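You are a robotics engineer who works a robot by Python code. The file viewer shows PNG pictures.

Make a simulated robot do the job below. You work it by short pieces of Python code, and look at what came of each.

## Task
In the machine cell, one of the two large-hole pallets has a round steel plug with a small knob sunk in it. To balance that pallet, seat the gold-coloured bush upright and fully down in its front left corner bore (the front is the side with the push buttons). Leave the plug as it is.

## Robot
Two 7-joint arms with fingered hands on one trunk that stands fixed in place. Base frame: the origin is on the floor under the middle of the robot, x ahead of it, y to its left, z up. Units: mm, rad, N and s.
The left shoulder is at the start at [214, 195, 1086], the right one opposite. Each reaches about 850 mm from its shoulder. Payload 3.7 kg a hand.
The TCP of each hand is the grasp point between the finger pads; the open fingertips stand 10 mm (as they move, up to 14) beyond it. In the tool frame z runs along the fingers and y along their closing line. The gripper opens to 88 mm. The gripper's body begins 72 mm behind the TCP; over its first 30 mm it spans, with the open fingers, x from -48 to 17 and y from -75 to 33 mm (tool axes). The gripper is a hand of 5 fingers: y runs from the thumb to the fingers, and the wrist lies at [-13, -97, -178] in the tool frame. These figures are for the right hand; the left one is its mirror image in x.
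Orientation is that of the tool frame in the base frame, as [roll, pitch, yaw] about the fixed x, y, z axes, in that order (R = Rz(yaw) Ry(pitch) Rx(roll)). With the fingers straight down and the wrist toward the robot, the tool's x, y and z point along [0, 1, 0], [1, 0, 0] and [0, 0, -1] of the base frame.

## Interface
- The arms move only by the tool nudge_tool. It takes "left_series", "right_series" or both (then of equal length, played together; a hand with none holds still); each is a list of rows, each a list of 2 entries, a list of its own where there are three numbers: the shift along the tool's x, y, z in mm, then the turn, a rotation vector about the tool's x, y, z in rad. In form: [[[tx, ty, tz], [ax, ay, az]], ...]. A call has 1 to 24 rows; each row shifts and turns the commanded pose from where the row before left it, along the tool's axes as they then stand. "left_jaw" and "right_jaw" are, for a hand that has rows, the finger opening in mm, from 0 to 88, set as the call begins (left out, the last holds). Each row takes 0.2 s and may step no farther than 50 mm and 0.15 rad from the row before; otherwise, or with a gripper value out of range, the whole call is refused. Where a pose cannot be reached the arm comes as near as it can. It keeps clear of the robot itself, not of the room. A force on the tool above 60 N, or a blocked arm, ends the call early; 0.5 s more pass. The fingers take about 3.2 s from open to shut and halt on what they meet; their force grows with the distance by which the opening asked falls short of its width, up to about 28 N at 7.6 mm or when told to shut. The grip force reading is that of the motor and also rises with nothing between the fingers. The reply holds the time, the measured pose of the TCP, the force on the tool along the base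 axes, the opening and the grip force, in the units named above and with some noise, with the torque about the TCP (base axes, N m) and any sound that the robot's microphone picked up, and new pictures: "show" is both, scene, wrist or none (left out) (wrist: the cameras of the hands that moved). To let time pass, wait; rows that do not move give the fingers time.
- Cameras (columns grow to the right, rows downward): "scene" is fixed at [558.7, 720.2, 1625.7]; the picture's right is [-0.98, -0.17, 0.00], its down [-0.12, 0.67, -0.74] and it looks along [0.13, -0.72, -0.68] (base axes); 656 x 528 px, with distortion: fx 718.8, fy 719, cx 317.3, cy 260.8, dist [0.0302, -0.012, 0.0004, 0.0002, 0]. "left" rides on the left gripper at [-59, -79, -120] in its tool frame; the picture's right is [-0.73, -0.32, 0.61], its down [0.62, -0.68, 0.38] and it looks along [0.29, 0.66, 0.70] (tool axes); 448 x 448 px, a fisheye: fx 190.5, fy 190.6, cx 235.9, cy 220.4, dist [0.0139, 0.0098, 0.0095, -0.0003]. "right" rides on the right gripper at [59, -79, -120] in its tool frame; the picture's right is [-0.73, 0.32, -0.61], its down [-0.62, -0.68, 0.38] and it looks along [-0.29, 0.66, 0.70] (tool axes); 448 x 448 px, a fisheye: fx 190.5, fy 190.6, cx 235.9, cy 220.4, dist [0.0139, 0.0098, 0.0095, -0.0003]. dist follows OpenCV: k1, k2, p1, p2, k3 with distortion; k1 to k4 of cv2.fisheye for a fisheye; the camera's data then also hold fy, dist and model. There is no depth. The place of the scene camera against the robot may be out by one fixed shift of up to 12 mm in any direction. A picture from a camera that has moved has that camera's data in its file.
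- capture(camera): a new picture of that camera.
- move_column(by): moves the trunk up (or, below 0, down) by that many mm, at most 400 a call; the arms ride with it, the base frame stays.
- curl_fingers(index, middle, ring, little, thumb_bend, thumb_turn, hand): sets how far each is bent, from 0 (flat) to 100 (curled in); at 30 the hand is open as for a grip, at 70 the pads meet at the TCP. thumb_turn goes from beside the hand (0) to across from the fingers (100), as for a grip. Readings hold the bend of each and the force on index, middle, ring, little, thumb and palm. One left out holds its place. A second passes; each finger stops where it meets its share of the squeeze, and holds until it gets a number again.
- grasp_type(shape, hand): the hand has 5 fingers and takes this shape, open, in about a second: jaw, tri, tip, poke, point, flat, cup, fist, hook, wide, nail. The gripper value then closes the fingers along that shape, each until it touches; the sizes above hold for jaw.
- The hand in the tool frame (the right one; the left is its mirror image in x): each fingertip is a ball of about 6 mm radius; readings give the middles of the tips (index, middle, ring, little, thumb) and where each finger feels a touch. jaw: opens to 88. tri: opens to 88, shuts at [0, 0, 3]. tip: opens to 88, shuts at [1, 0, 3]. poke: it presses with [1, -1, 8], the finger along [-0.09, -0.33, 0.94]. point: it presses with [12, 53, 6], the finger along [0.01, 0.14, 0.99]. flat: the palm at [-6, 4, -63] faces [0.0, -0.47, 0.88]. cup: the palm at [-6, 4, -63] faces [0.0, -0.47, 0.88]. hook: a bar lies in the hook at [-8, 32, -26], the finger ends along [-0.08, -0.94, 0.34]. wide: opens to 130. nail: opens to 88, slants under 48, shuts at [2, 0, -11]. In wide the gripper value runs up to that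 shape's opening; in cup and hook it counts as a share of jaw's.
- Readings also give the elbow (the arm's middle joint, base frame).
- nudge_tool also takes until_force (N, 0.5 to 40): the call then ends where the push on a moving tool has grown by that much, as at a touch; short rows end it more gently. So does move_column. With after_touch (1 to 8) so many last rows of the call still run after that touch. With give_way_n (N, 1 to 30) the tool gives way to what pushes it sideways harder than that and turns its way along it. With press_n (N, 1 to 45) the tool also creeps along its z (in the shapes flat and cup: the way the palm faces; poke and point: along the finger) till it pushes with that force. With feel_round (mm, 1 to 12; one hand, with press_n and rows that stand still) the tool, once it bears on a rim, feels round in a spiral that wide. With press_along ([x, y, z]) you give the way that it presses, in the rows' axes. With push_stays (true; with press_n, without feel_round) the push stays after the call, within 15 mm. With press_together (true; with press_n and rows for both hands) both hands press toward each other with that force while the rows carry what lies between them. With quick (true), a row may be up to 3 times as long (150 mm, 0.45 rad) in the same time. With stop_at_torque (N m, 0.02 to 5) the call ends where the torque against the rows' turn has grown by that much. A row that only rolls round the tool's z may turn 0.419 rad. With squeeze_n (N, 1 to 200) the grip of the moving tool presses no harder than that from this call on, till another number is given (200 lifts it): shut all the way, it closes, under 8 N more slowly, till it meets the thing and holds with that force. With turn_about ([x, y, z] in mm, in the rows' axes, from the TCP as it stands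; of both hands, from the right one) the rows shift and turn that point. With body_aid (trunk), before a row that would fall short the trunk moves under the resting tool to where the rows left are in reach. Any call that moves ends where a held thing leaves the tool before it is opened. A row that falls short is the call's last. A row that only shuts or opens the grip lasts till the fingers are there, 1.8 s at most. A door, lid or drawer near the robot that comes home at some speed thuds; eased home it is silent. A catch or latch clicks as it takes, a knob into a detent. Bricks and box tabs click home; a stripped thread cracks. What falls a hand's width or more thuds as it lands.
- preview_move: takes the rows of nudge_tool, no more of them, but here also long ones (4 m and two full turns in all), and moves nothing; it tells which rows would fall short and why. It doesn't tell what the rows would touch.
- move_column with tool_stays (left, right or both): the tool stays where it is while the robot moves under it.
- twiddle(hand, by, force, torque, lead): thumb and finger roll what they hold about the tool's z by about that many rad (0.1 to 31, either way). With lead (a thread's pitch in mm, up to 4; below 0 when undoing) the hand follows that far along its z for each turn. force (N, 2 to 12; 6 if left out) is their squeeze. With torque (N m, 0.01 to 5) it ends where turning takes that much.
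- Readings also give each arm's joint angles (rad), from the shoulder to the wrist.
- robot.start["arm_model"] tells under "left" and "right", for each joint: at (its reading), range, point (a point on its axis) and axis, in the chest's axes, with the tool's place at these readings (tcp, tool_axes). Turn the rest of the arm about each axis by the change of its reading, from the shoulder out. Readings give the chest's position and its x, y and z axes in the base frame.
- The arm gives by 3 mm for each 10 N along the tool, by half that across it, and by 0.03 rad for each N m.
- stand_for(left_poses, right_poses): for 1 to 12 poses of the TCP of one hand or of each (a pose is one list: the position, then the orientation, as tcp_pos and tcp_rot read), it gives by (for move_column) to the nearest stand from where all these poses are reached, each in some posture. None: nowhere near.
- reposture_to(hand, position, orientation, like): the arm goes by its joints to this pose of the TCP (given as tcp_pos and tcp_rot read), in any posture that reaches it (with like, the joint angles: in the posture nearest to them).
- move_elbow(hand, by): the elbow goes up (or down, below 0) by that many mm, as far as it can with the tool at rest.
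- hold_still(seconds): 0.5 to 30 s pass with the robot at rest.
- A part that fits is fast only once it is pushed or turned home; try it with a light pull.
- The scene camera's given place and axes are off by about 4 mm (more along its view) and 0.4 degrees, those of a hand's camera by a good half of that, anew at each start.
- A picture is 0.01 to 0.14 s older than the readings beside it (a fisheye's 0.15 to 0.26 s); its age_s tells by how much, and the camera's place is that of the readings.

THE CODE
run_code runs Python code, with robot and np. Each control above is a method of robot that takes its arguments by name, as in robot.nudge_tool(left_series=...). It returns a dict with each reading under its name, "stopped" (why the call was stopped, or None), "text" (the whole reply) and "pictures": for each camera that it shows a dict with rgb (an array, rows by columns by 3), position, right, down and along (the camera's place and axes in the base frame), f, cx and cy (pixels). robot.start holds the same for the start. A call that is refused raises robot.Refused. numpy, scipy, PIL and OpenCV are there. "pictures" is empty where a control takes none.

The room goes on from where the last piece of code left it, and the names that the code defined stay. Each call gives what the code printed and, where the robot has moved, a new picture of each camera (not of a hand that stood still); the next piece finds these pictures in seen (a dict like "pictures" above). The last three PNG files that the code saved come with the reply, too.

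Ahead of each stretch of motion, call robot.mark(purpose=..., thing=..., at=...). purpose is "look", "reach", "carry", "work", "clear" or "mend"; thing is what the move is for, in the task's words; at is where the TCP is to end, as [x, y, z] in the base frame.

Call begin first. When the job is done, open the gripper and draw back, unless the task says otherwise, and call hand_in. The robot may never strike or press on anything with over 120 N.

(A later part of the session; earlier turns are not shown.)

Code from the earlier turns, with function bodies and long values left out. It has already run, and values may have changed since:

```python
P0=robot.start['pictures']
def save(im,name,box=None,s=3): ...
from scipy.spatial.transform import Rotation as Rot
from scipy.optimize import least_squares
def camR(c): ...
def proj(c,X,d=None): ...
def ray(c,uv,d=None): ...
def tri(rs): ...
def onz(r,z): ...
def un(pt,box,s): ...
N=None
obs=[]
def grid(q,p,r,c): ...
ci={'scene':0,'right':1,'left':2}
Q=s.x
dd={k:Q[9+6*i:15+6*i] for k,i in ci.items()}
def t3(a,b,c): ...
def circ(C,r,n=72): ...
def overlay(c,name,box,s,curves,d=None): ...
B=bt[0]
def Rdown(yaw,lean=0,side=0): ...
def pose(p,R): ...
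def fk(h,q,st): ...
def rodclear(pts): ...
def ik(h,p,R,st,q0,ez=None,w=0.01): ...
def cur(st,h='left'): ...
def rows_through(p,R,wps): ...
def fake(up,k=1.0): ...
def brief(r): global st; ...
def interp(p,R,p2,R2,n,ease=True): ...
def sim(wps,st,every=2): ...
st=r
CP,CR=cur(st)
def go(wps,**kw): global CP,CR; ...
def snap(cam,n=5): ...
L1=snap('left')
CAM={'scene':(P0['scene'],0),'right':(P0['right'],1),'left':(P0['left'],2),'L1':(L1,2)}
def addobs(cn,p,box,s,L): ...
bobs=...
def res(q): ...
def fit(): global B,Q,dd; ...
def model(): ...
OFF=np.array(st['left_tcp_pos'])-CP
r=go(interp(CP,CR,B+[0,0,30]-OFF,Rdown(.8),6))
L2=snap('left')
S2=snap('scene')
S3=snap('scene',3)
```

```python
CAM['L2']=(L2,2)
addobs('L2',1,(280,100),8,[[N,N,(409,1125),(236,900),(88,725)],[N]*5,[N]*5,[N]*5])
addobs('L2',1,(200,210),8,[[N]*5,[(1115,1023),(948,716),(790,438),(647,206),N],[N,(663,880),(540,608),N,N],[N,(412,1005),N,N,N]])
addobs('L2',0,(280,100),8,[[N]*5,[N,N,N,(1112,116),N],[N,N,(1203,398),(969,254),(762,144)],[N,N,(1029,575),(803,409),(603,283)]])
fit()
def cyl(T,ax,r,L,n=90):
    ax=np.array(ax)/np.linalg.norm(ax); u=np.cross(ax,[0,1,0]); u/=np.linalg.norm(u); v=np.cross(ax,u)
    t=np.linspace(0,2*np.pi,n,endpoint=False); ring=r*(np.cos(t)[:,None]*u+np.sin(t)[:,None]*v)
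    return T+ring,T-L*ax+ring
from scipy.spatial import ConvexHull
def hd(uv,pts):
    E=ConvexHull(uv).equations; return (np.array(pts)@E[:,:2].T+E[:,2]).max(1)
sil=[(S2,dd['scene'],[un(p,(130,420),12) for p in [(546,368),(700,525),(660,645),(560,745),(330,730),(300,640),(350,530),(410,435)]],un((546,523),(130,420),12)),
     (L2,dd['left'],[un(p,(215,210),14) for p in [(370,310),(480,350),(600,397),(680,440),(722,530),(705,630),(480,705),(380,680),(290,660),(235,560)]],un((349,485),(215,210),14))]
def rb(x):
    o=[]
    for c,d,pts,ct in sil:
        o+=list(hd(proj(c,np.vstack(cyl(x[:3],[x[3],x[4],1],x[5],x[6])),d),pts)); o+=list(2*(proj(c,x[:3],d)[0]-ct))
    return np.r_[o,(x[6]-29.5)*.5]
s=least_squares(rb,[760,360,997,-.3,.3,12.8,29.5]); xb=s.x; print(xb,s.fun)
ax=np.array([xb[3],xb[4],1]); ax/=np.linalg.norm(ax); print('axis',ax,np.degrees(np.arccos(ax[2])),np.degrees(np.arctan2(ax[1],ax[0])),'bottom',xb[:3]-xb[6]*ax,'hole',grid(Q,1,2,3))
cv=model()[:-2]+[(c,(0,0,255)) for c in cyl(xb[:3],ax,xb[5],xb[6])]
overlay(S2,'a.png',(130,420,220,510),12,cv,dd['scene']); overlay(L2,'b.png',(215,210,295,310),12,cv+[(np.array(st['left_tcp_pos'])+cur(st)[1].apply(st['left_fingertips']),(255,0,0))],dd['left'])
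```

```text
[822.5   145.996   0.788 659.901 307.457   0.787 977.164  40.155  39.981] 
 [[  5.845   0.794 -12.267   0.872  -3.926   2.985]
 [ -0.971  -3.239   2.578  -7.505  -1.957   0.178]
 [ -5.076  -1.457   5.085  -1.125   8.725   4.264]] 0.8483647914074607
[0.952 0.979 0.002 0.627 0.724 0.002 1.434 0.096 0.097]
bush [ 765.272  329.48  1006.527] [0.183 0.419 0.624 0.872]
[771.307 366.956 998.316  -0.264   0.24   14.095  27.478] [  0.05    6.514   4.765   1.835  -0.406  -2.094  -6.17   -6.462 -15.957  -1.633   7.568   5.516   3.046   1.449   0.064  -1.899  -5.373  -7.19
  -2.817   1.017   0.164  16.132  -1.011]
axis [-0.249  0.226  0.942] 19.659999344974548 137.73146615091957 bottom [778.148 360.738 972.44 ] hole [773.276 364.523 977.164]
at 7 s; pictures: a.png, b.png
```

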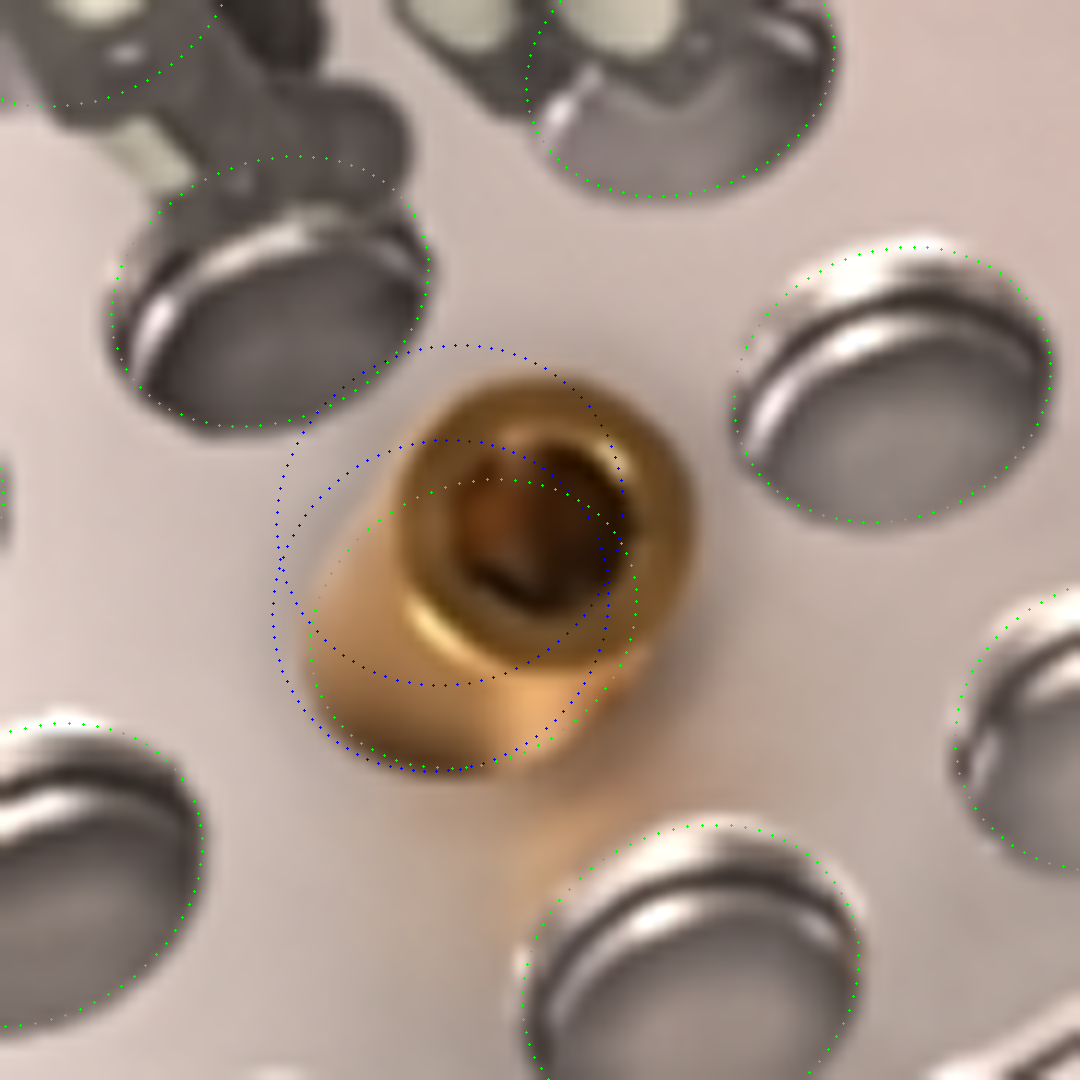

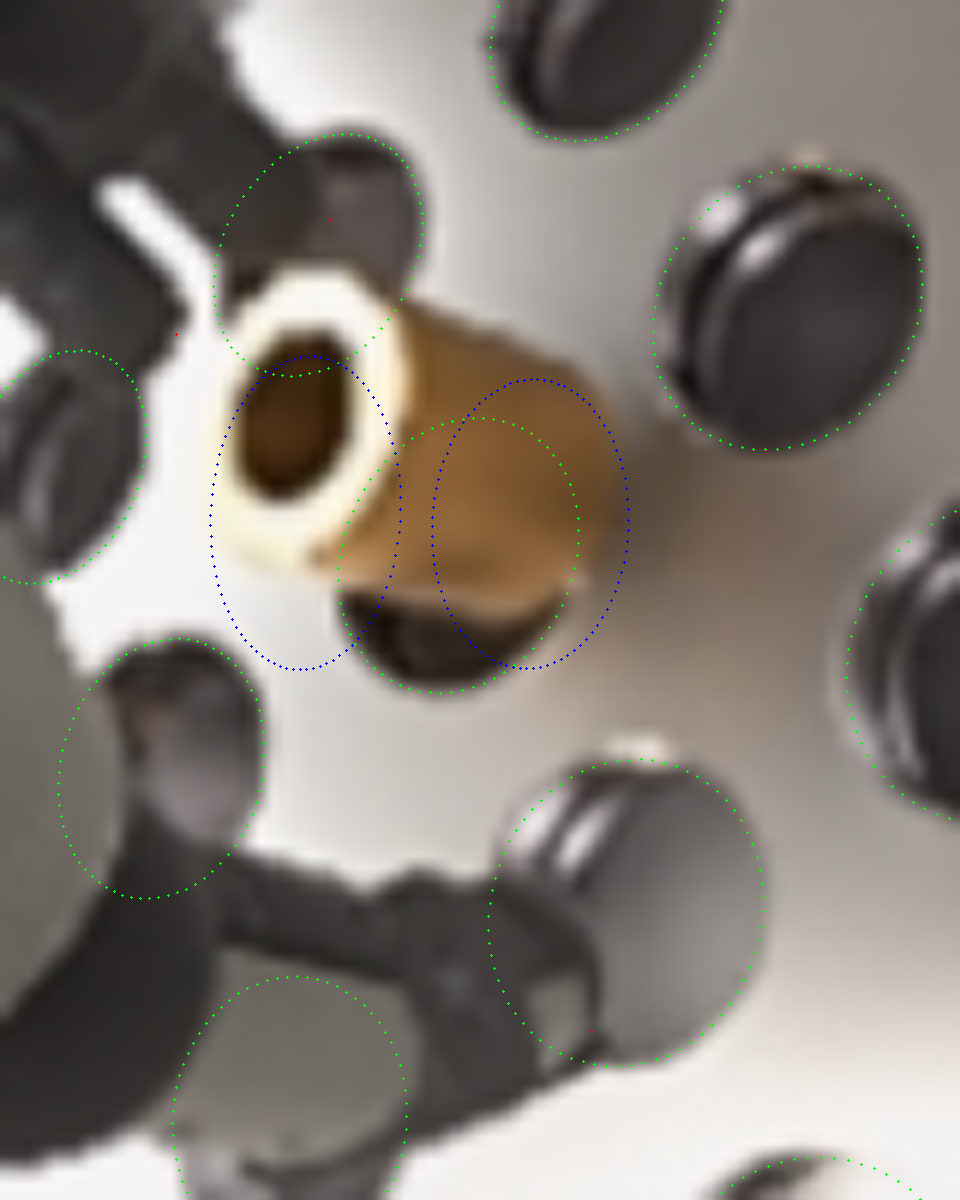

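```python
print(L2['age_s'],S2['age_s'],L1['age_s'])
r=robot.hold_still(seconds=1.0); brief(r); print([l for l in r['text'].split('\n') if 'sound' in l or 'heard' in l])
L3=snap('left',3); S3=snap('scene',3)
obs=[o for o in obs if o[0]!='L2']; fit()
overlay(S3,'a.png',(130,420,220,510),12,model()[:-2],dd['scene'])
overlay(L3,'b.png',(200,210,360,370),8,model()[:-2],dd['left'])
overlay(L3,'c.png',(280,100,448,260),8,model()[:-2],dd['left'])
```

```text
0.207 0.046 0.211
stopped None
t 8.4
left_tcp_pos [762.5, 328.0, 1035.5]
left_tcp_rot [3.141, 0.0, 2.373]
left_ft_force [-0.1, 0.0, -0.3]
left_wrist_torque [-0.04, 0.02, -0.01]
left_gripper_width 49.9
left_grip_force 0.1
left_finger forces [0.0, 0.1, 0.0, 0.1, 0.0, 0.0]
left_fingertips [[-7.5, 30.5, 4.1], [7.6, 30.8, 3.2], [21.3, -6.1, -46.7], [30.6, -6.9, -51.8], [0.5, -32.7, 3.3]]
left_joint angles [1.644, 0.613, -1.375, 1.037, 0.815, -1.41, 1.241]
left_elbow [392.1, 361.6, 1198.0]
chest position [86.0, -0.1, 1226.6]
rod clearance 100
[]
[ 749.   228.8 1156.5] [0. 0. 0.]
[ 558.7  720.2 1625.7] [0. 0. 0.]
[823.214 142.666   0.789 658.796 305.06    0.789 975.29   40.696  40.356] 
 [[  6.477  -3.898 -19.407  -1.731  -2.92   -0.272]
 [  0.868   0.459   1.493  -7.353  -0.484  -0.707]
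 [ -0.675  -1.163   1.583  -1.417   2.516   2.642]] 0.4768444211926332
[1.003 1.083 0.002 0.657 0.79  0.002 1.572 0.123 0.125]
bush [ 765.575  327.617 1004.618] [0.12  0.428 0.327 0.287]
at 8 s; pictures: scene, a.png, b.png, c.png
```

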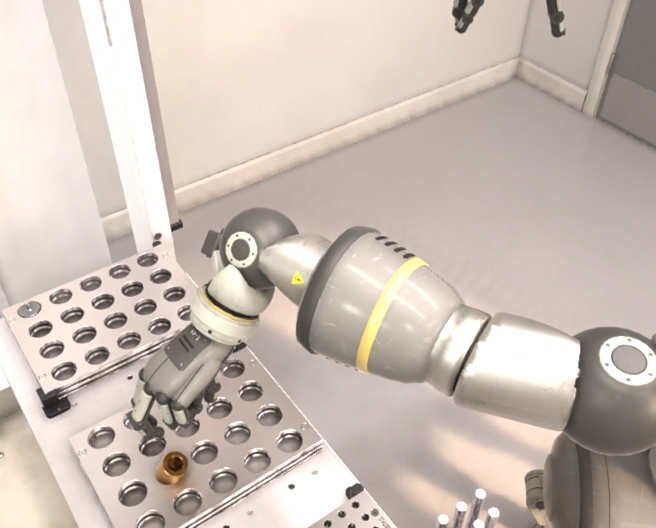

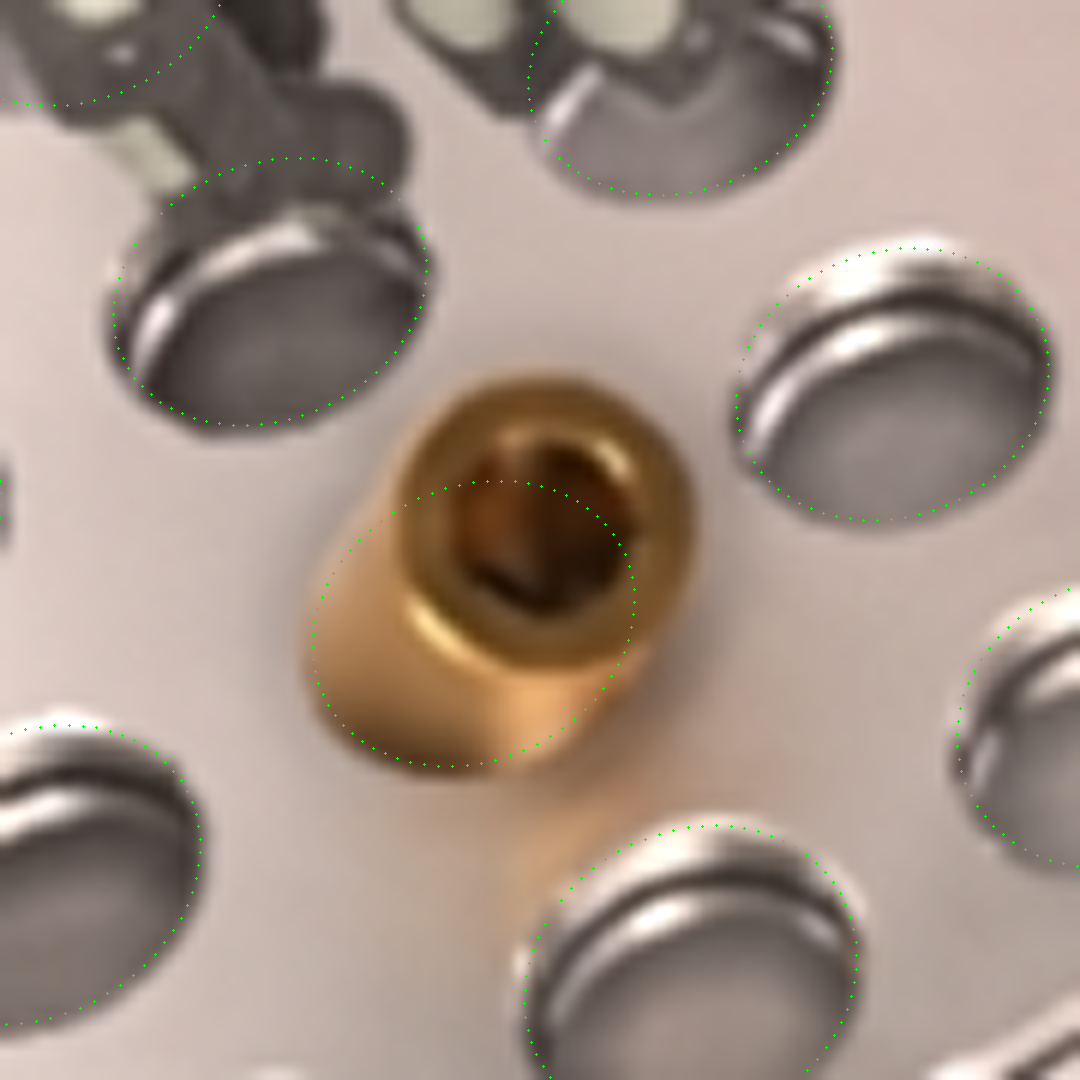

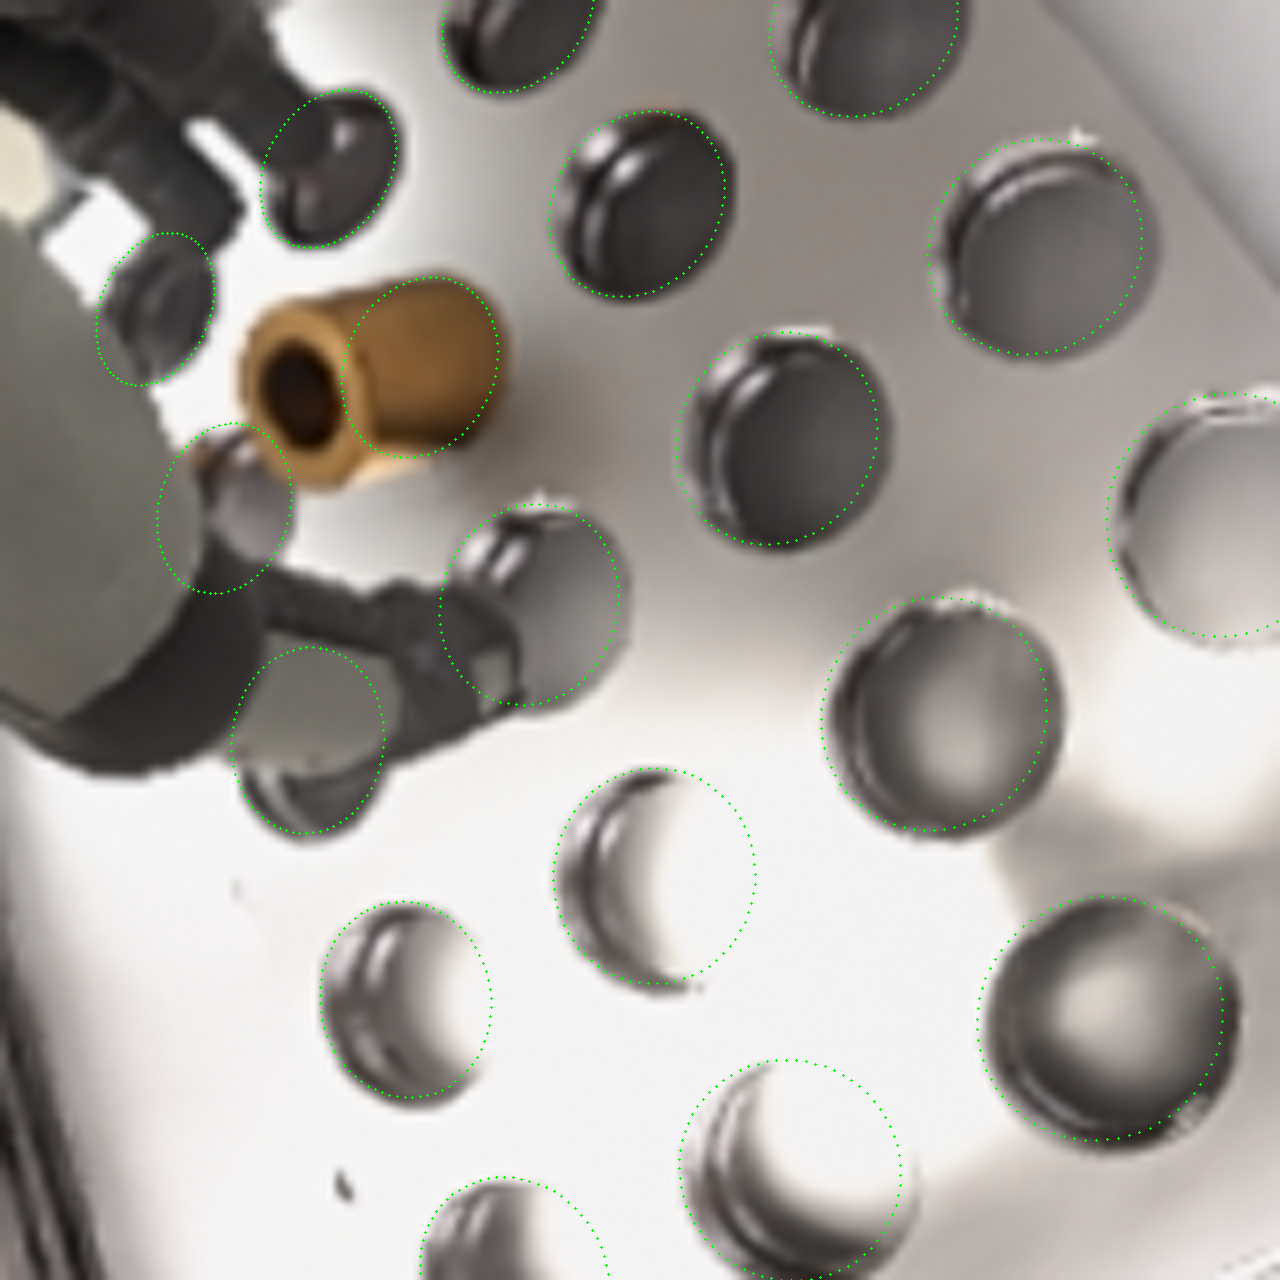

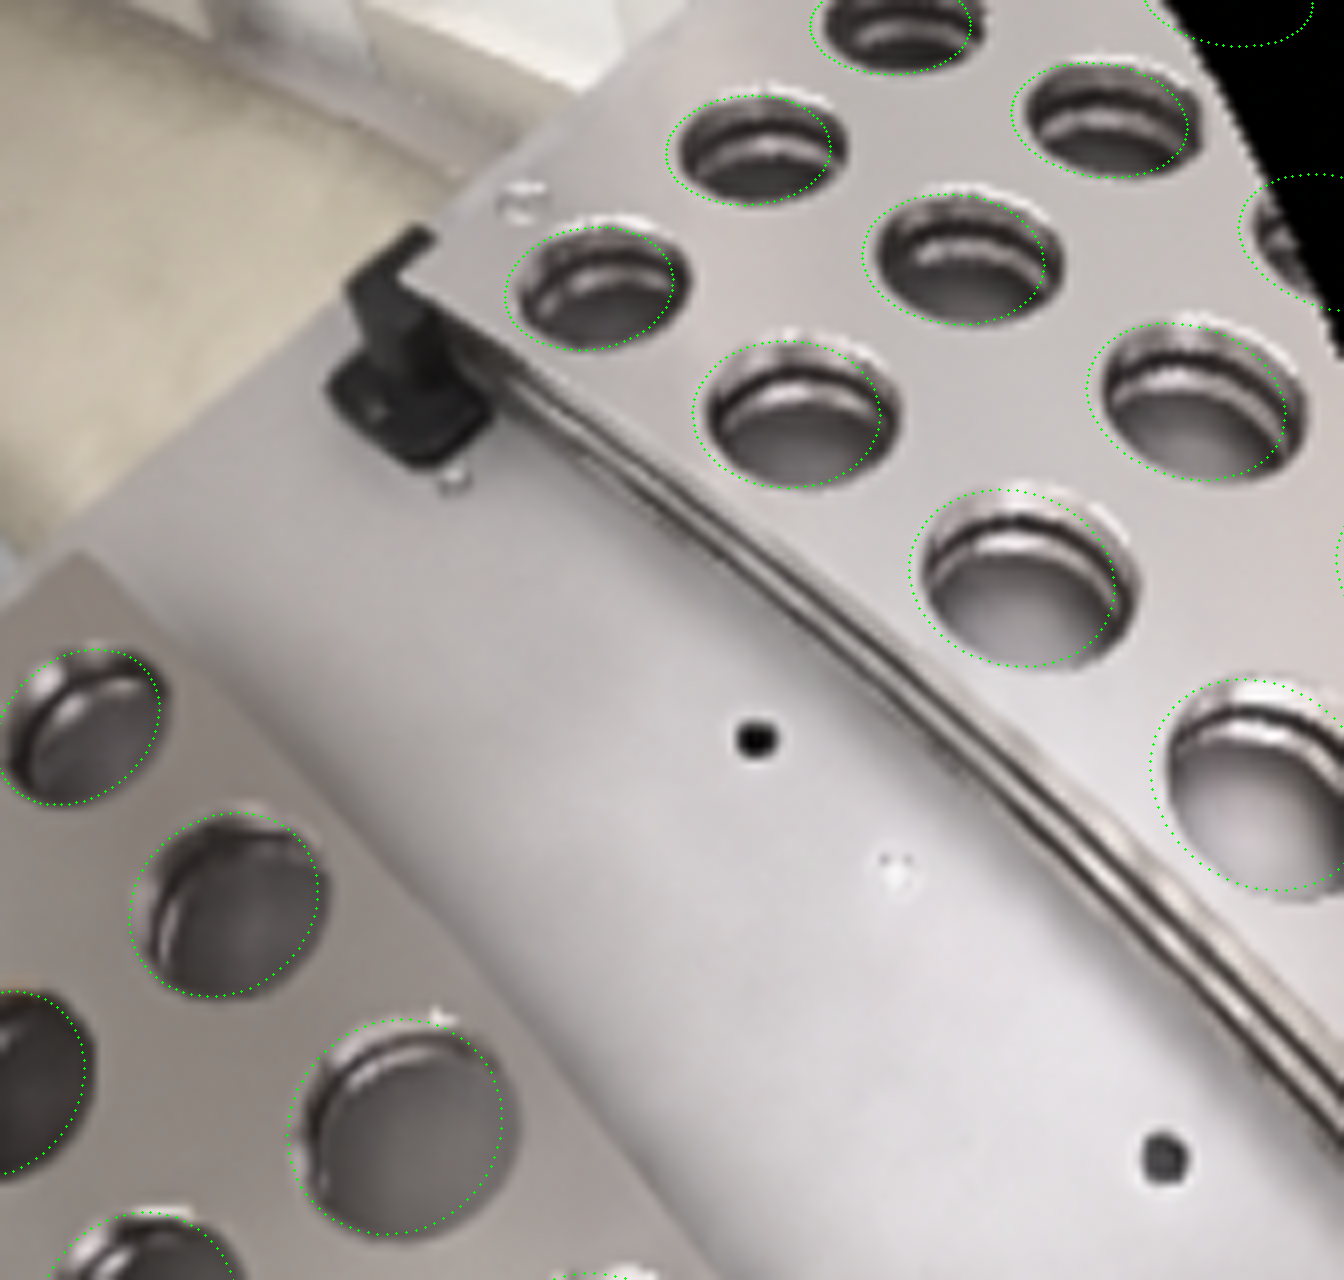

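```python
CAM['L3']=(L3,2)
addobs('L3',1,(280,100),8,[[N,N,(410,1128),(237,902),(88,727)],[N]*5,[N]*5,[N]*5])
addobs('L3',1,(200,210),8,[[N]*5,[(1115,1025),(948,718),(790,440),(647,208),N],[N,(663,882),(540,610),N,N],[N,(412,1007),N,N,N]])
addobs('L3',0,(280,100),8,[[N]*5,[N,N,N,(1113,118),N],[N,N,(1204,400),(969,256),(763,146)],[N,N,(1030,577),(803,411),(603,285)]])
PER=['left','L1','L3']
def dcam(q,cn):
    i=CAM[cn][1]; d=q[9+6*i:15+6*i].copy()
    if cn in PER: j=PER.index(cn); d=d+q[27+6*j:33+6*j]
    return d
def res(q):
    o=[]
    for cn,p,r,c,uv in obs:
        o+=list((proj(CAM[cn][0],grid(q,p,r,c),dcam(q,cn))[0]-uv)/0.25)
    o+=list(q[9:12]/7)+list(q[12:15]/0.005)+list(q[15:18]/2)+list(q[18:21]/0.004)+list(q[21:24]/1.5)+list(q[24:27]/0.003)
    o+=list((q[27:].reshape(-1,6)/[.8,.8,.8,.002,.002,.002]).ravel())
    return np.array(o)
def fit():
    global Q,dd
    Q=np.r_[Q,np.zeros(27+6*len(PER)-len(Q))]
    s=least_squares(res,Q,x_scale='jac'); Q=s.x
    print(Q[:9],'\n',Q[9:].reshape(-1,6)*[1,1,1,1000,1000,1000],np.std(s.fun)); print(np.sqrt(np.diag(np.linalg.inv(s.jac.T@s.jac)))[:9])
    dd={k:Q[9+6*i:15+6*i] for k,i in ci.items()}
fit()
print('old bush',tri([ray(CAM[cn][0],uv,dcam(Q,cn)) for cn,uv in bobs]))
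sil=[(S3,dd['scene'],[un(p,(130,420),12) for p in [(546,370),(698,525),(658,645),(560,745),(330,730),(302,640),(350,530),(410,435)]],un((546,523),(130,420),12)),
     (L3,dcam(Q,'L3'),[un(p,(200,210),8) for p in [(240,375),(258,320),(295,298),(370,283),(440,270),(490,295),(510,355),(380,480),(320,491),(265,450)]],un((303,394),(200,210),8))]
s=least_squares(rb,[760,360,997,-.3,.3,12.8,29.5]); xb=s.x; print(xb,s.fun)
ax=np.array([xb[3],xb[4],1]); ax/=np.linalg.norm(ax); print('axis',ax,np.degrees(np.arccos(ax[2])),np.degrees(np.arctan2(ax[1],ax[0])),'bottom',xb[:3]-xb[6]*ax,'hole',grid(Q,1,2,3))
cv=model()[:-2]+[(c,(0,0,255)) for c in cyl(xb[:3],ax,xb[5],xb[6])]
def tips(st,c):
    p,R=cur(st); out=[]
    for i in (0,1,4):
        X=p+R.apply(st['left_fingertips'][i]); v=X-c['position']; out.append((cyl(X,v,6,0,40)[0],(255,0,0)))
    return out
overlay(S3,'a.png',(125,375,235,495),10,cv+tips(st,S3),dd['scene']); overlay(L3,'b.png',(215,210,295,310),12,cv+tips(st,L3),dcam(Q,'L3'))
```

```text
[822.284 141.7     0.788 658.298 304.144   0.788 974.98   40.599  40.307] 
 [[  7.043  -3.235 -16.954  -1.077  -2.578   1.074]
 [  1.408  -0.115   0.96  -10.67   -0.583  -1.826]
 [ -0.435  -0.801   1.924  -1.187   3.27    2.586]
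 [  0.451  -0.477   0.263  -0.056   1.402  -1.227]
 [  0.176  -0.003  -0.537  -0.287   1.249   2.158]
 [ -0.751   0.252   0.821  -0.184  -1.198   0.219]] 0.5711500669293266
[1.383 1.321 0.002 1.082 1.052 0.002 1.579 0.135 0.133]
old bush (array([ 764.899,  326.491, 1004.279]), [np.float64(0.1628241628768524), np.float64(0.37023147111774946), np.float64(0.3131318859847755), np.float64(0.4512925828468408)])
[762.637 364.626 997.177  -0.484   0.103  13.289  28.84 ] [-0.031  0.093  0.681 -0.281  0.064 -0.168 -0.537  0.072 -0.643  0.111 -0.014 -0.149  0.167  0.177  0.212  0.328 -0.59   0.48  -0.248 -0.569  0.165
  0.884 -0.33 ]
axis [-0.434  0.093  0.896] 26.351666915801577 167.9573054400439 bottom [775.156 361.955 971.334] hole [772.752 362.106 974.98 ]
at 8 s; pictures: a.png, b.png
```

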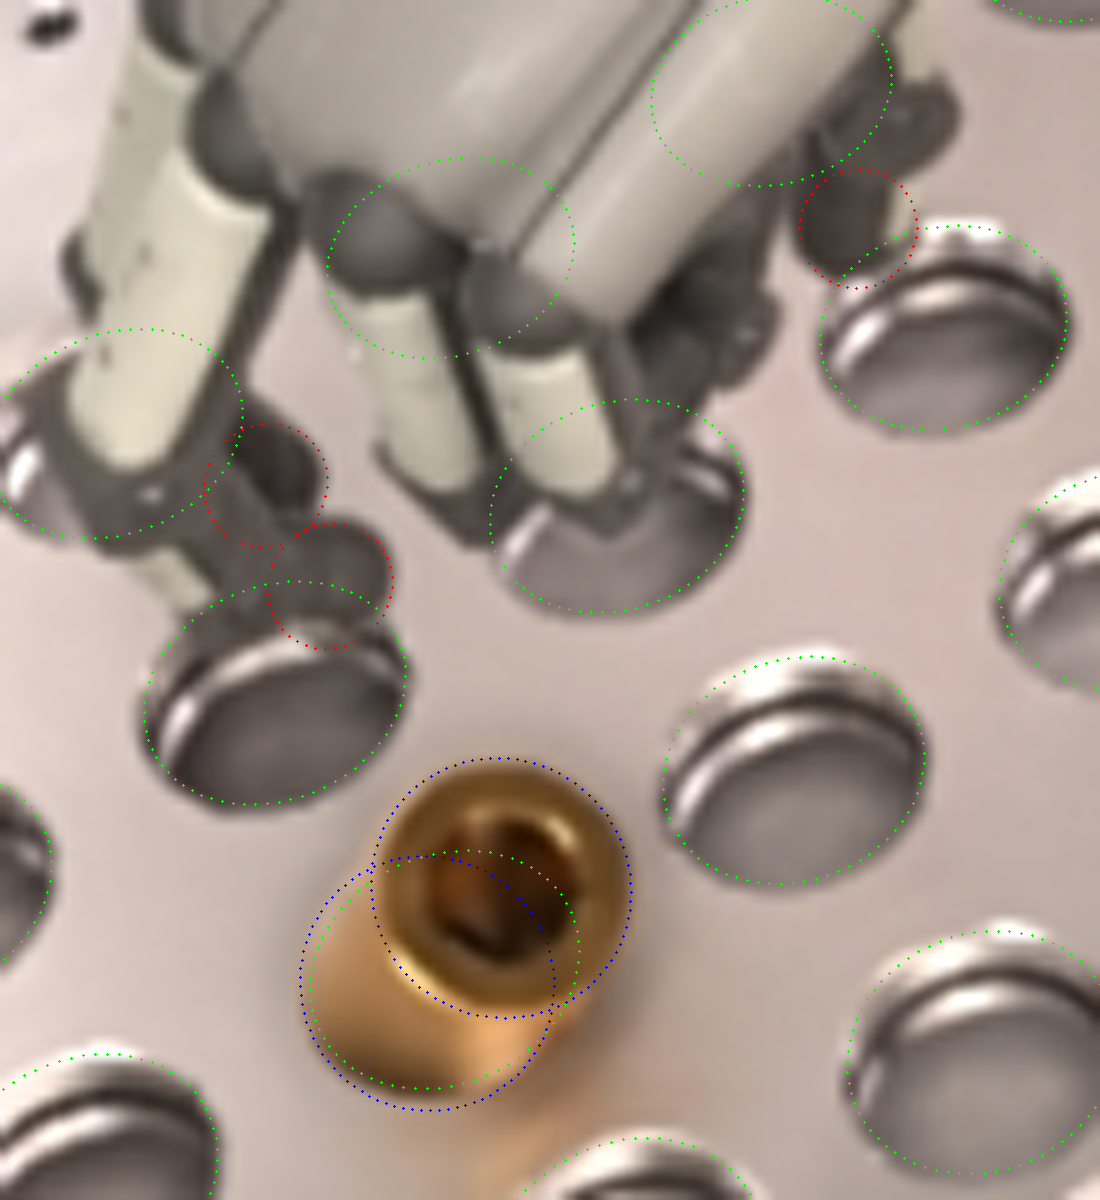

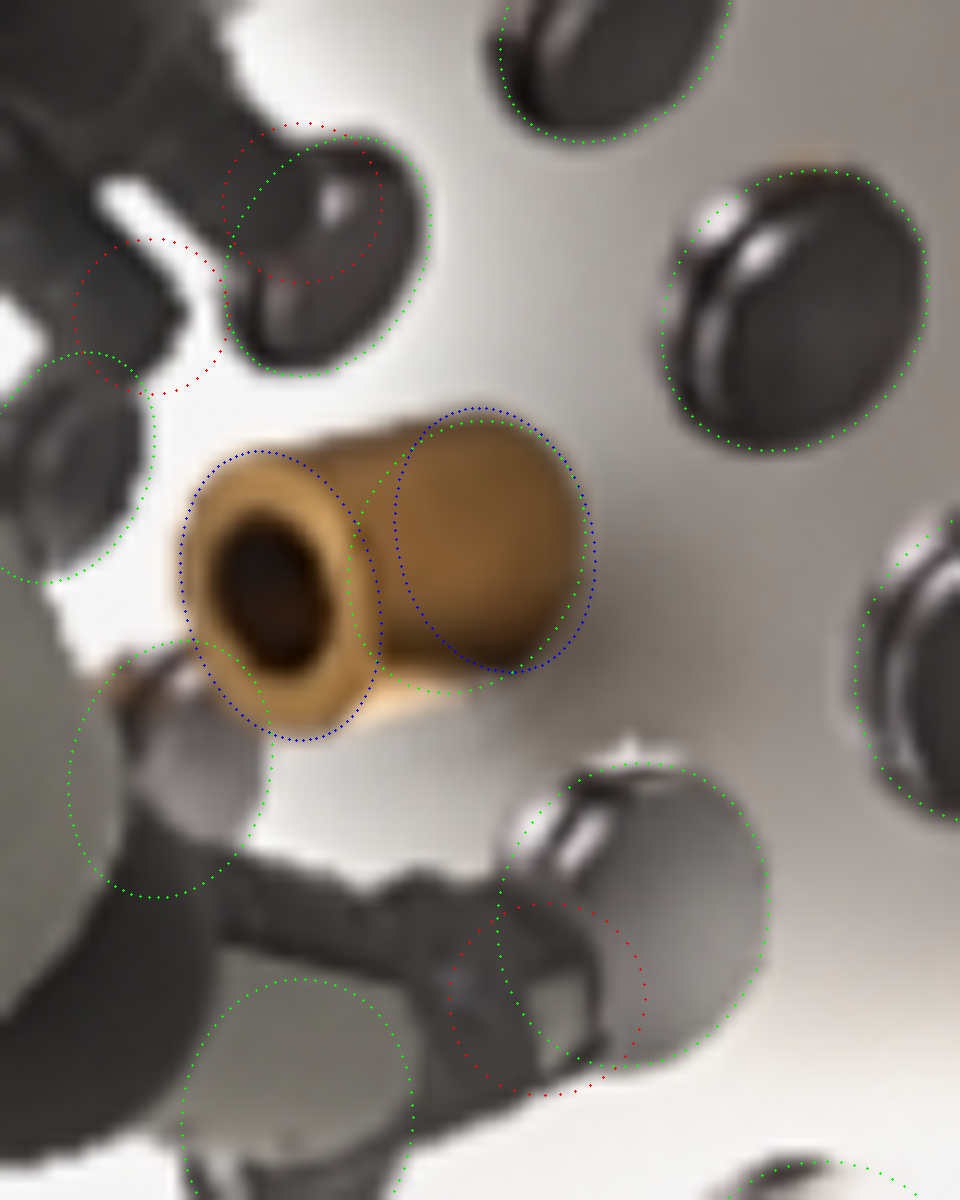

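```python
BT=xb[:3].copy()
tilt=Rot.from_rotvec(np.cross([0,0,1],ax)/np.linalg.norm(np.cross([0,0,1],ax))*np.arccos(ax[2]))
for yaw in (0.8,1.0,1.2,1.36,1.5):
    Rg=tilt*Rdown(yaw); G=BT-4*ax
    print('yaw',yaw,'tip z',(G+Rg.apply([[-7.5,28,4],[7.5,28,3.3],[0,-30,3.3]]))[:,2]-6-Q[6])
    W=interp(CP,CR,BT+22*ax,Rg,6); W+=interp(*W[-1],G,Rg,3); sim(W,st,3)
    print(robot.preview_move(left_series=rows_through(CP,CR,W))['text'].split('\n')[0])
    for ez in (1220,1260,1300):
        q,e=ik('left',G,Rg,st,np.array(st['left_joint angles']),ez); pts,_=fk('left',q,st)
        print('   ',ez,q.round(2),round(e,1),pts[3].round(),round(rodclear(pts)))
rods=[onz(ray(P0['left'],un(c,(0,0),3),dcam(Q,'left')),1184.5) for c in [(534,977),(514,963),(548,942),(524,924),(496,937),(503,909),(474,919),(458,904),(484,885),(467,871),(453,868)]]
print(tri([ray(P0['scene'],(480,493),dd['scene']),ray(P0['left'],un((548,942),(0,0),3),dcam(Q,'left'))]),rods[2])
pts,_=fk('left',st['left_joint angles'],st)
cv=[(pts[a]+np.linspace(0,1,60)[:,None]*(pts[b]-pts[a]),(255,0,0)) for a,b in [(1,3),(3,4),(4,5),(5,6),(6,7)]]
for s_ in (0,.25,.5,.7): cv.append((cyl(pts[4]+s_*(pts[5]-pts[4]),pts[5]-pts[4],55,0,200)[0],(0,255,0)))
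overlay(S3,'a.png',(0,0,656,528),2,cv,dd['scene'])
```

```text
yaw 0.8 tip z [18.457 13.445  2.576]
[ 758.  347. 1026.] [ 1.56  0.79 -1.35  1.29  0.7  -1.25  1.45] 0.0 [ 357.  410. 1179.] 66
[ 753.  367. 1017.] [ 1.45  0.92 -1.32  1.44  0.51 -1.07  1.69] 0.0 [ 322.  442. 1161.] 56
[764. 364. 994.] [ 1.42  0.87 -1.33  1.36  0.48 -1.02  1.7 ] 0.0 [ 331.  431. 1152.] 58
every row is in reach
    1220 [ 1.79  0.86 -1.93  1.36  0.63 -0.88  1.97] 0.0 [ 345.  429. 1220.] 56
    1260 [ 1.98  0.78 -2.27  1.36  0.7  -0.78  2.15] 0.0 [ 356.  413. 1260.] 68
    1300 [ 2.12  0.67 -2.57  1.36  0.75 -0.67  2.33] 0.0 [ 369.  388. 1296.] 93
yaw 1.0 tip z [16.529 10.926  4.957]
[ 758.  347. 1026.] [ 1.56  0.76 -1.34  1.25  0.7  -1.31  1.53] 0.0 [ 363.  403. 1179.] 70
[ 753.  367. 1017.] [ 1.46  0.87 -1.31  1.4   0.54 -1.21  1.82] 0.0 [ 335.  430. 1162.] 61
[764. 364. 994.] [ 1.44  0.82 -1.32  1.32  0.51 -1.15  1.84] 0.0 [ 343.  419. 1152.] 64
every row is in reach
    1220 [ 1.78  0.81 -1.9   1.32  0.71 -1.01  2.07] 0.0 [ 355.  417. 1220.] 62
    1260 [ 1.97  0.74 -2.24  1.32  0.83 -0.89  2.22] 0.0 [ 365.  402. 1260.] 79
    1300 [ 2.12  0.62 -2.57  1.32  0.94 -0.75  2.37] 0.0 [ 378.  374. 1298.] 109
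yaw 1.2 tip z [14.303  8.357  7.526]
[ 758.  347. 1026.] [ 1.57  0.73 -1.34  1.22  0.71 -1.37  1.59] 0.0 [ 369.  396. 1180.] 75
[ 753.  367. 1017.] [ 1.48  0.81 -1.3   1.34  0.57 -1.33  1.94] 0.0 [ 348.  417. 1163.] 66
[764. 364. 994.] [ 1.45  0.77 -1.31  1.26  0.55 -1.28  1.95] 0.0 [ 356.  406. 1153.] 69
every row is in reach
    1220 [ 1.78  0.76 -1.88  1.26  0.81 -1.12  2.16] 0.0 [ 366.  404. 1220.] 69
    1260 [ 1.96  0.69 -2.22  1.26  0.96 -0.99  2.28] 0.0 [ 375.  389. 1260.] 89
    1300 [ 2.11  0.56 -2.57  1.26  1.13 -0.83  2.4 ] 0.0 [ 386.  359. 1299.] 123
yaw 1.36 tip z [12.365  6.335  9.648]
[ 758.  347. 1026.] [ 1.57  0.71 -1.33  1.18  0.72 -1.41  1.64] 0.0 [ 374.  389. 1181.] 79
[ 753.  367. 1017.] [ 1.49  0.77 -1.28  1.28  0.61 -1.42  2.04] 0.0 [ 358.  406. 1164.] 70
[764. 364. 994.] [ 1.47  0.72 -1.29  1.19  0.59 -1.36  2.04] 0.0 [ 366.  393. 1155.] 76
every row is in reach
    1220 [ 1.78  0.72 -1.86  1.19  0.88 -1.19  2.23] 0.0 [ 375.  393. 1220.] 76
    1260 [ 1.95  0.65 -2.21  1.19  1.07 -1.06  2.34] 0.0 [ 383.  378. 1260.] 98
    1300 [ 2.1   0.52 -2.57  1.19  1.29 -0.88  2.42] 0.0 [ 393.  347. 1298.] 134
yaw 1.5 tip z [10.599  4.632 11.506]
[ 758.  347. 1026.] [ 1.58  0.69 -1.32  1.15  0.73 -1.44  1.68] 0.0 [ 379.  383. 1181.] 83
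[ 753.  367. 1017.] [ 1.5   0.73 -1.27  1.21  0.64 -1.49  2.11] 0.0 [ 367.  395. 1165.] 75
[764. 364. 994.] [ 1.48  0.68 -1.28  1.13  0.63 -1.43  2.11] 0.0 [ 375.  382. 1157.] 83
every row is in reach
    1220 [ 1.77  0.68 -1.85  1.13  0.96 -1.25  2.29] 0.0 [ 382.  382. 1220.] 84
    1260 [ 1.95  0.61 -2.21  1.13  1.18 -1.11  2.38] 0.0 [ 390.  367. 1260.] 106
    1300 [ 2.08  0.49 -2.57  1.13  1.42 -0.93  2.44] 0.0 [ 399.  337. 1296.] 142
(array([ 486.243,  454.451, 1181.804]), [np.float64(0.6933094566217354), np.float64(0.6933094566216708)]) [ 485.476  451.053 1184.5  ]
at 8 s; pictures: scene, a.png
```

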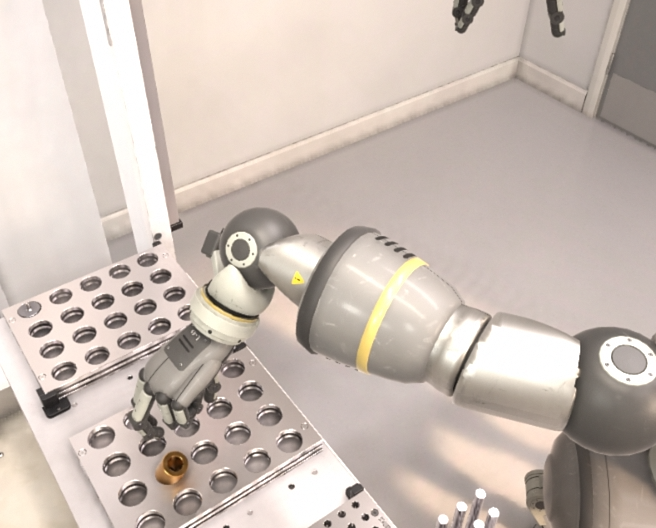

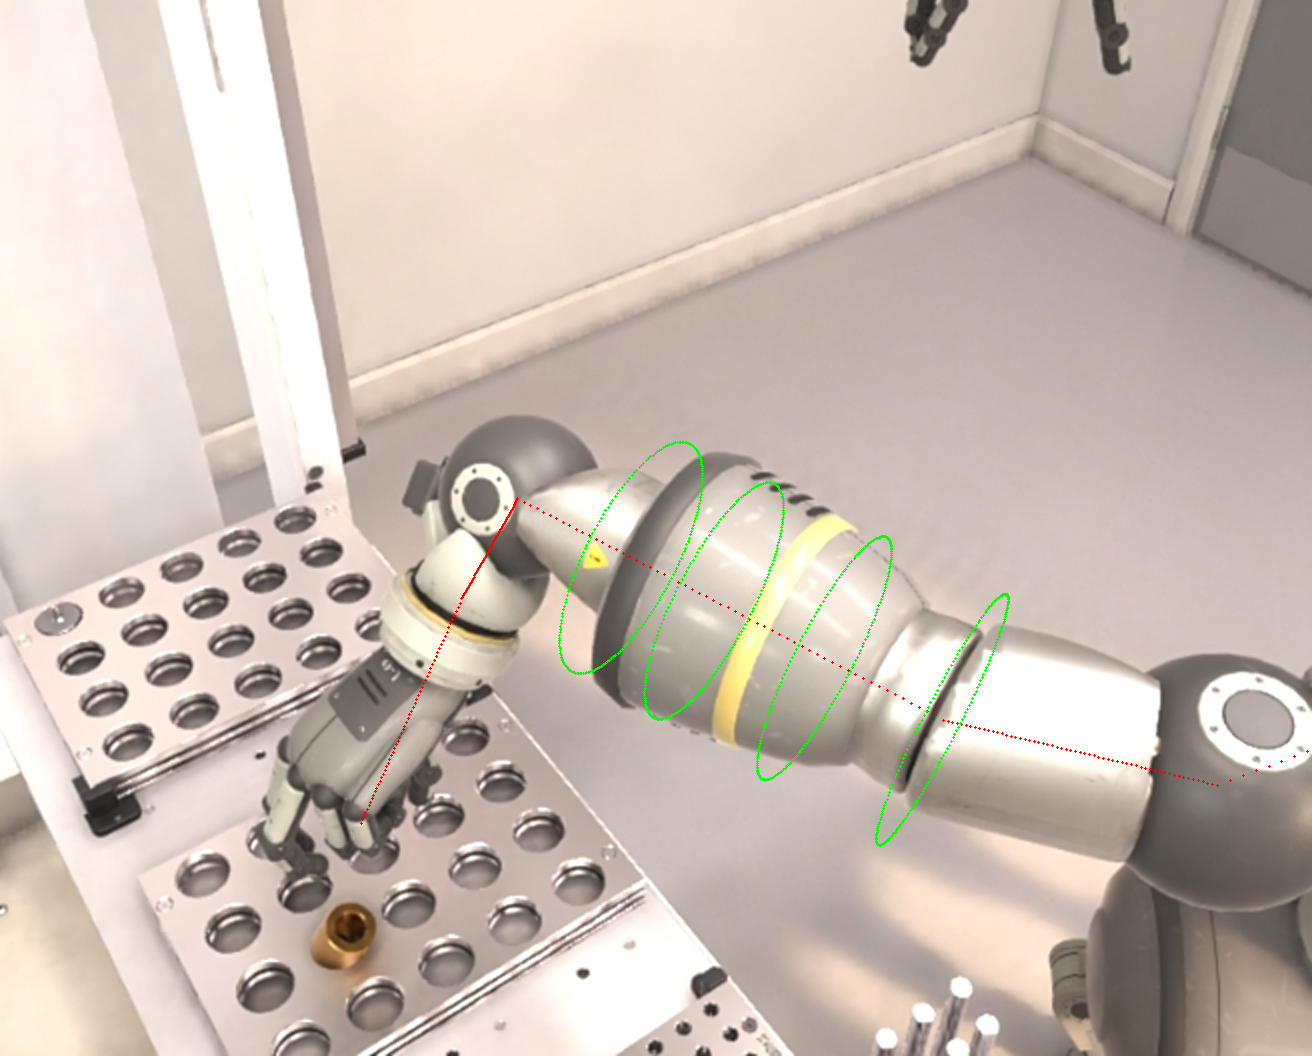

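```python
Rg=tilt*Rdown(1.25); G=BT-4*ax
robot.mark(purpose='reach',thing='gold-coloured bush',at=[float(v) for v in G.round(1)])
r=robot.move_elbow(hand='left',by=70); brief(r)
W=interp(CP,CR,BT+30*ax,Rg,7)
sim(W+interp(*W[-1],G,Rg,3),st,1)
q=np.array(st['left_joint angles']); cl=[]
for p_,R_ in W:
    q,e=ik('left',p_,R_,st,q,None,1.0); cl.append(rodclear(fk('left',q,st)[0]))
if min(cl)>78 and r['stopped'] is None:
    r=go(W,left_jaw=44)
    L4=snap('left',3); S4=snap('scene',3)
    cv=model()[:-2]+[(c,(0,0,255)) for c in cyl(xb[:3],ax,xb[5],xb[6])]
    overlay(S4,'a.png',(125,395,255,515),9,cv+tips(st,S4),dd['scene']); overlay(L4,'b.png',(200,190,360,350),8,cv+tips(st,L4),dd['left'])
    print(CP,CR.as_euler('xyz'))
```

```text
stopped None
t 9.9
left_tcp_pos [762.7, 327.8, 1035.2]
left_tcp_rot [3.141, 0.002, 2.373]
left_ft_force [-0.4, -0.1, -0.1]
left_wrist_torque [0.01, 0.03, 0.02]
left_gripper_width 49.9
left_grip_force 0.0
left_finger forces [0.0, 0.0, 0.0, 0.0, 0.0, 0.0]
left_fingertips [[-7.5, 30.5, 4.1], [7.6, 30.8, 3.2], [21.3, -6.1, -46.7], [30.6, -6.9, -51.8], [0.5, -32.7, 3.3]]
left_joint angles [1.946, 0.574, -2.028, 1.03, 1.244, -1.171, 1.389]
left_elbow [394.7, 352.1, 1268.8]
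chest position [83.6, 0.4, 1228.9]
rod clearance 130
[ 762.  331. 1035.] [ 1.95  0.59 -2.03  1.06  1.22 -1.16  1.46] 0.0 [ 391.  359. 1268.] 125
[ 760.  337. 1033.] [ 1.95  0.63 -2.03  1.11  1.18 -1.15  1.58] 0.0 [ 385.  369. 1268.] 117
[ 758.  344. 1031.] [ 1.95  0.67 -2.04  1.17  1.12 -1.14  1.73] 0.0 [ 378.  381. 1266.] 108
[ 755.  351. 1029.] [ 1.95  0.71 -2.04  1.23  1.06 -1.13  1.89] 0.0 [ 371.  391. 1264.] 99
[ 753.  358. 1027.] [ 1.94  0.74 -2.03  1.28  0.99 -1.13  2.04] 0.0 [ 365.  400. 1261.] 91
[ 751.  364. 1025.] [ 1.93  0.76 -2.03  1.31  0.94 -1.14  2.15] 0.0 [ 360.  406. 1258.] 86
[ 750.  367. 1024.] [ 1.93  0.78 -2.03  1.33  0.91 -1.14  2.22] 0.0 [ 358.  410. 1256.] 83
[ 754.  367. 1015.] [ 1.91  0.76 -2.03  1.3   0.91 -1.12  2.23] 0.0 [ 362.  405. 1251.] 81
[ 760.  365. 1002.] [ 1.88  0.73 -2.03  1.26  0.91 -1.1   2.23] 0.0 [ 368.  398. 1244.] 79
[764. 364. 994.] [ 1.86  0.72 -2.03  1.22  0.91 -1.08  2.24] 0.0 [ 372.  394. 1239.] 79
stopped None
t 11.8
left_tcp_pos [749.0, 367.3, 1023.6]
left_tcp_rot [3.087, 0.459, 2.803]
left_ft_force [0.1, 0.3, -0.7]
left_wrist_torque [-0.03, 0.0, -0.01]
left_gripper_width 43.6
left_grip_force 0.1
left_finger forces [0.1, 0.0, 0.0, 0.1, 0.0, 0.1]
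left_fingertips [[-7.1, 28.1, 4.0], [6.9, 28.6, 2.9], [21.3, -6.1, -46.7], [30.6, -6.9, -51.8], [0.3, -29.2, 2.0]]
left_joint angles [1.937, 0.782, -2.042, 1.339, 0.916, -1.133, 2.229]
left_elbow [357.6, 408.6, 1257.4]
chest position [85.4, -0.8, 1226.8]
rod clearance 82
[ 722.4  285.7 1152.9] [0. 0. 0.]
[ 558.7  720.2 1625.7] [0. 0. 0.]
[ 749.613  367.404 1024.06 ] [3.087 0.457 2.808]
at 12 s; pictures: scene, left, a.png, b.png
```

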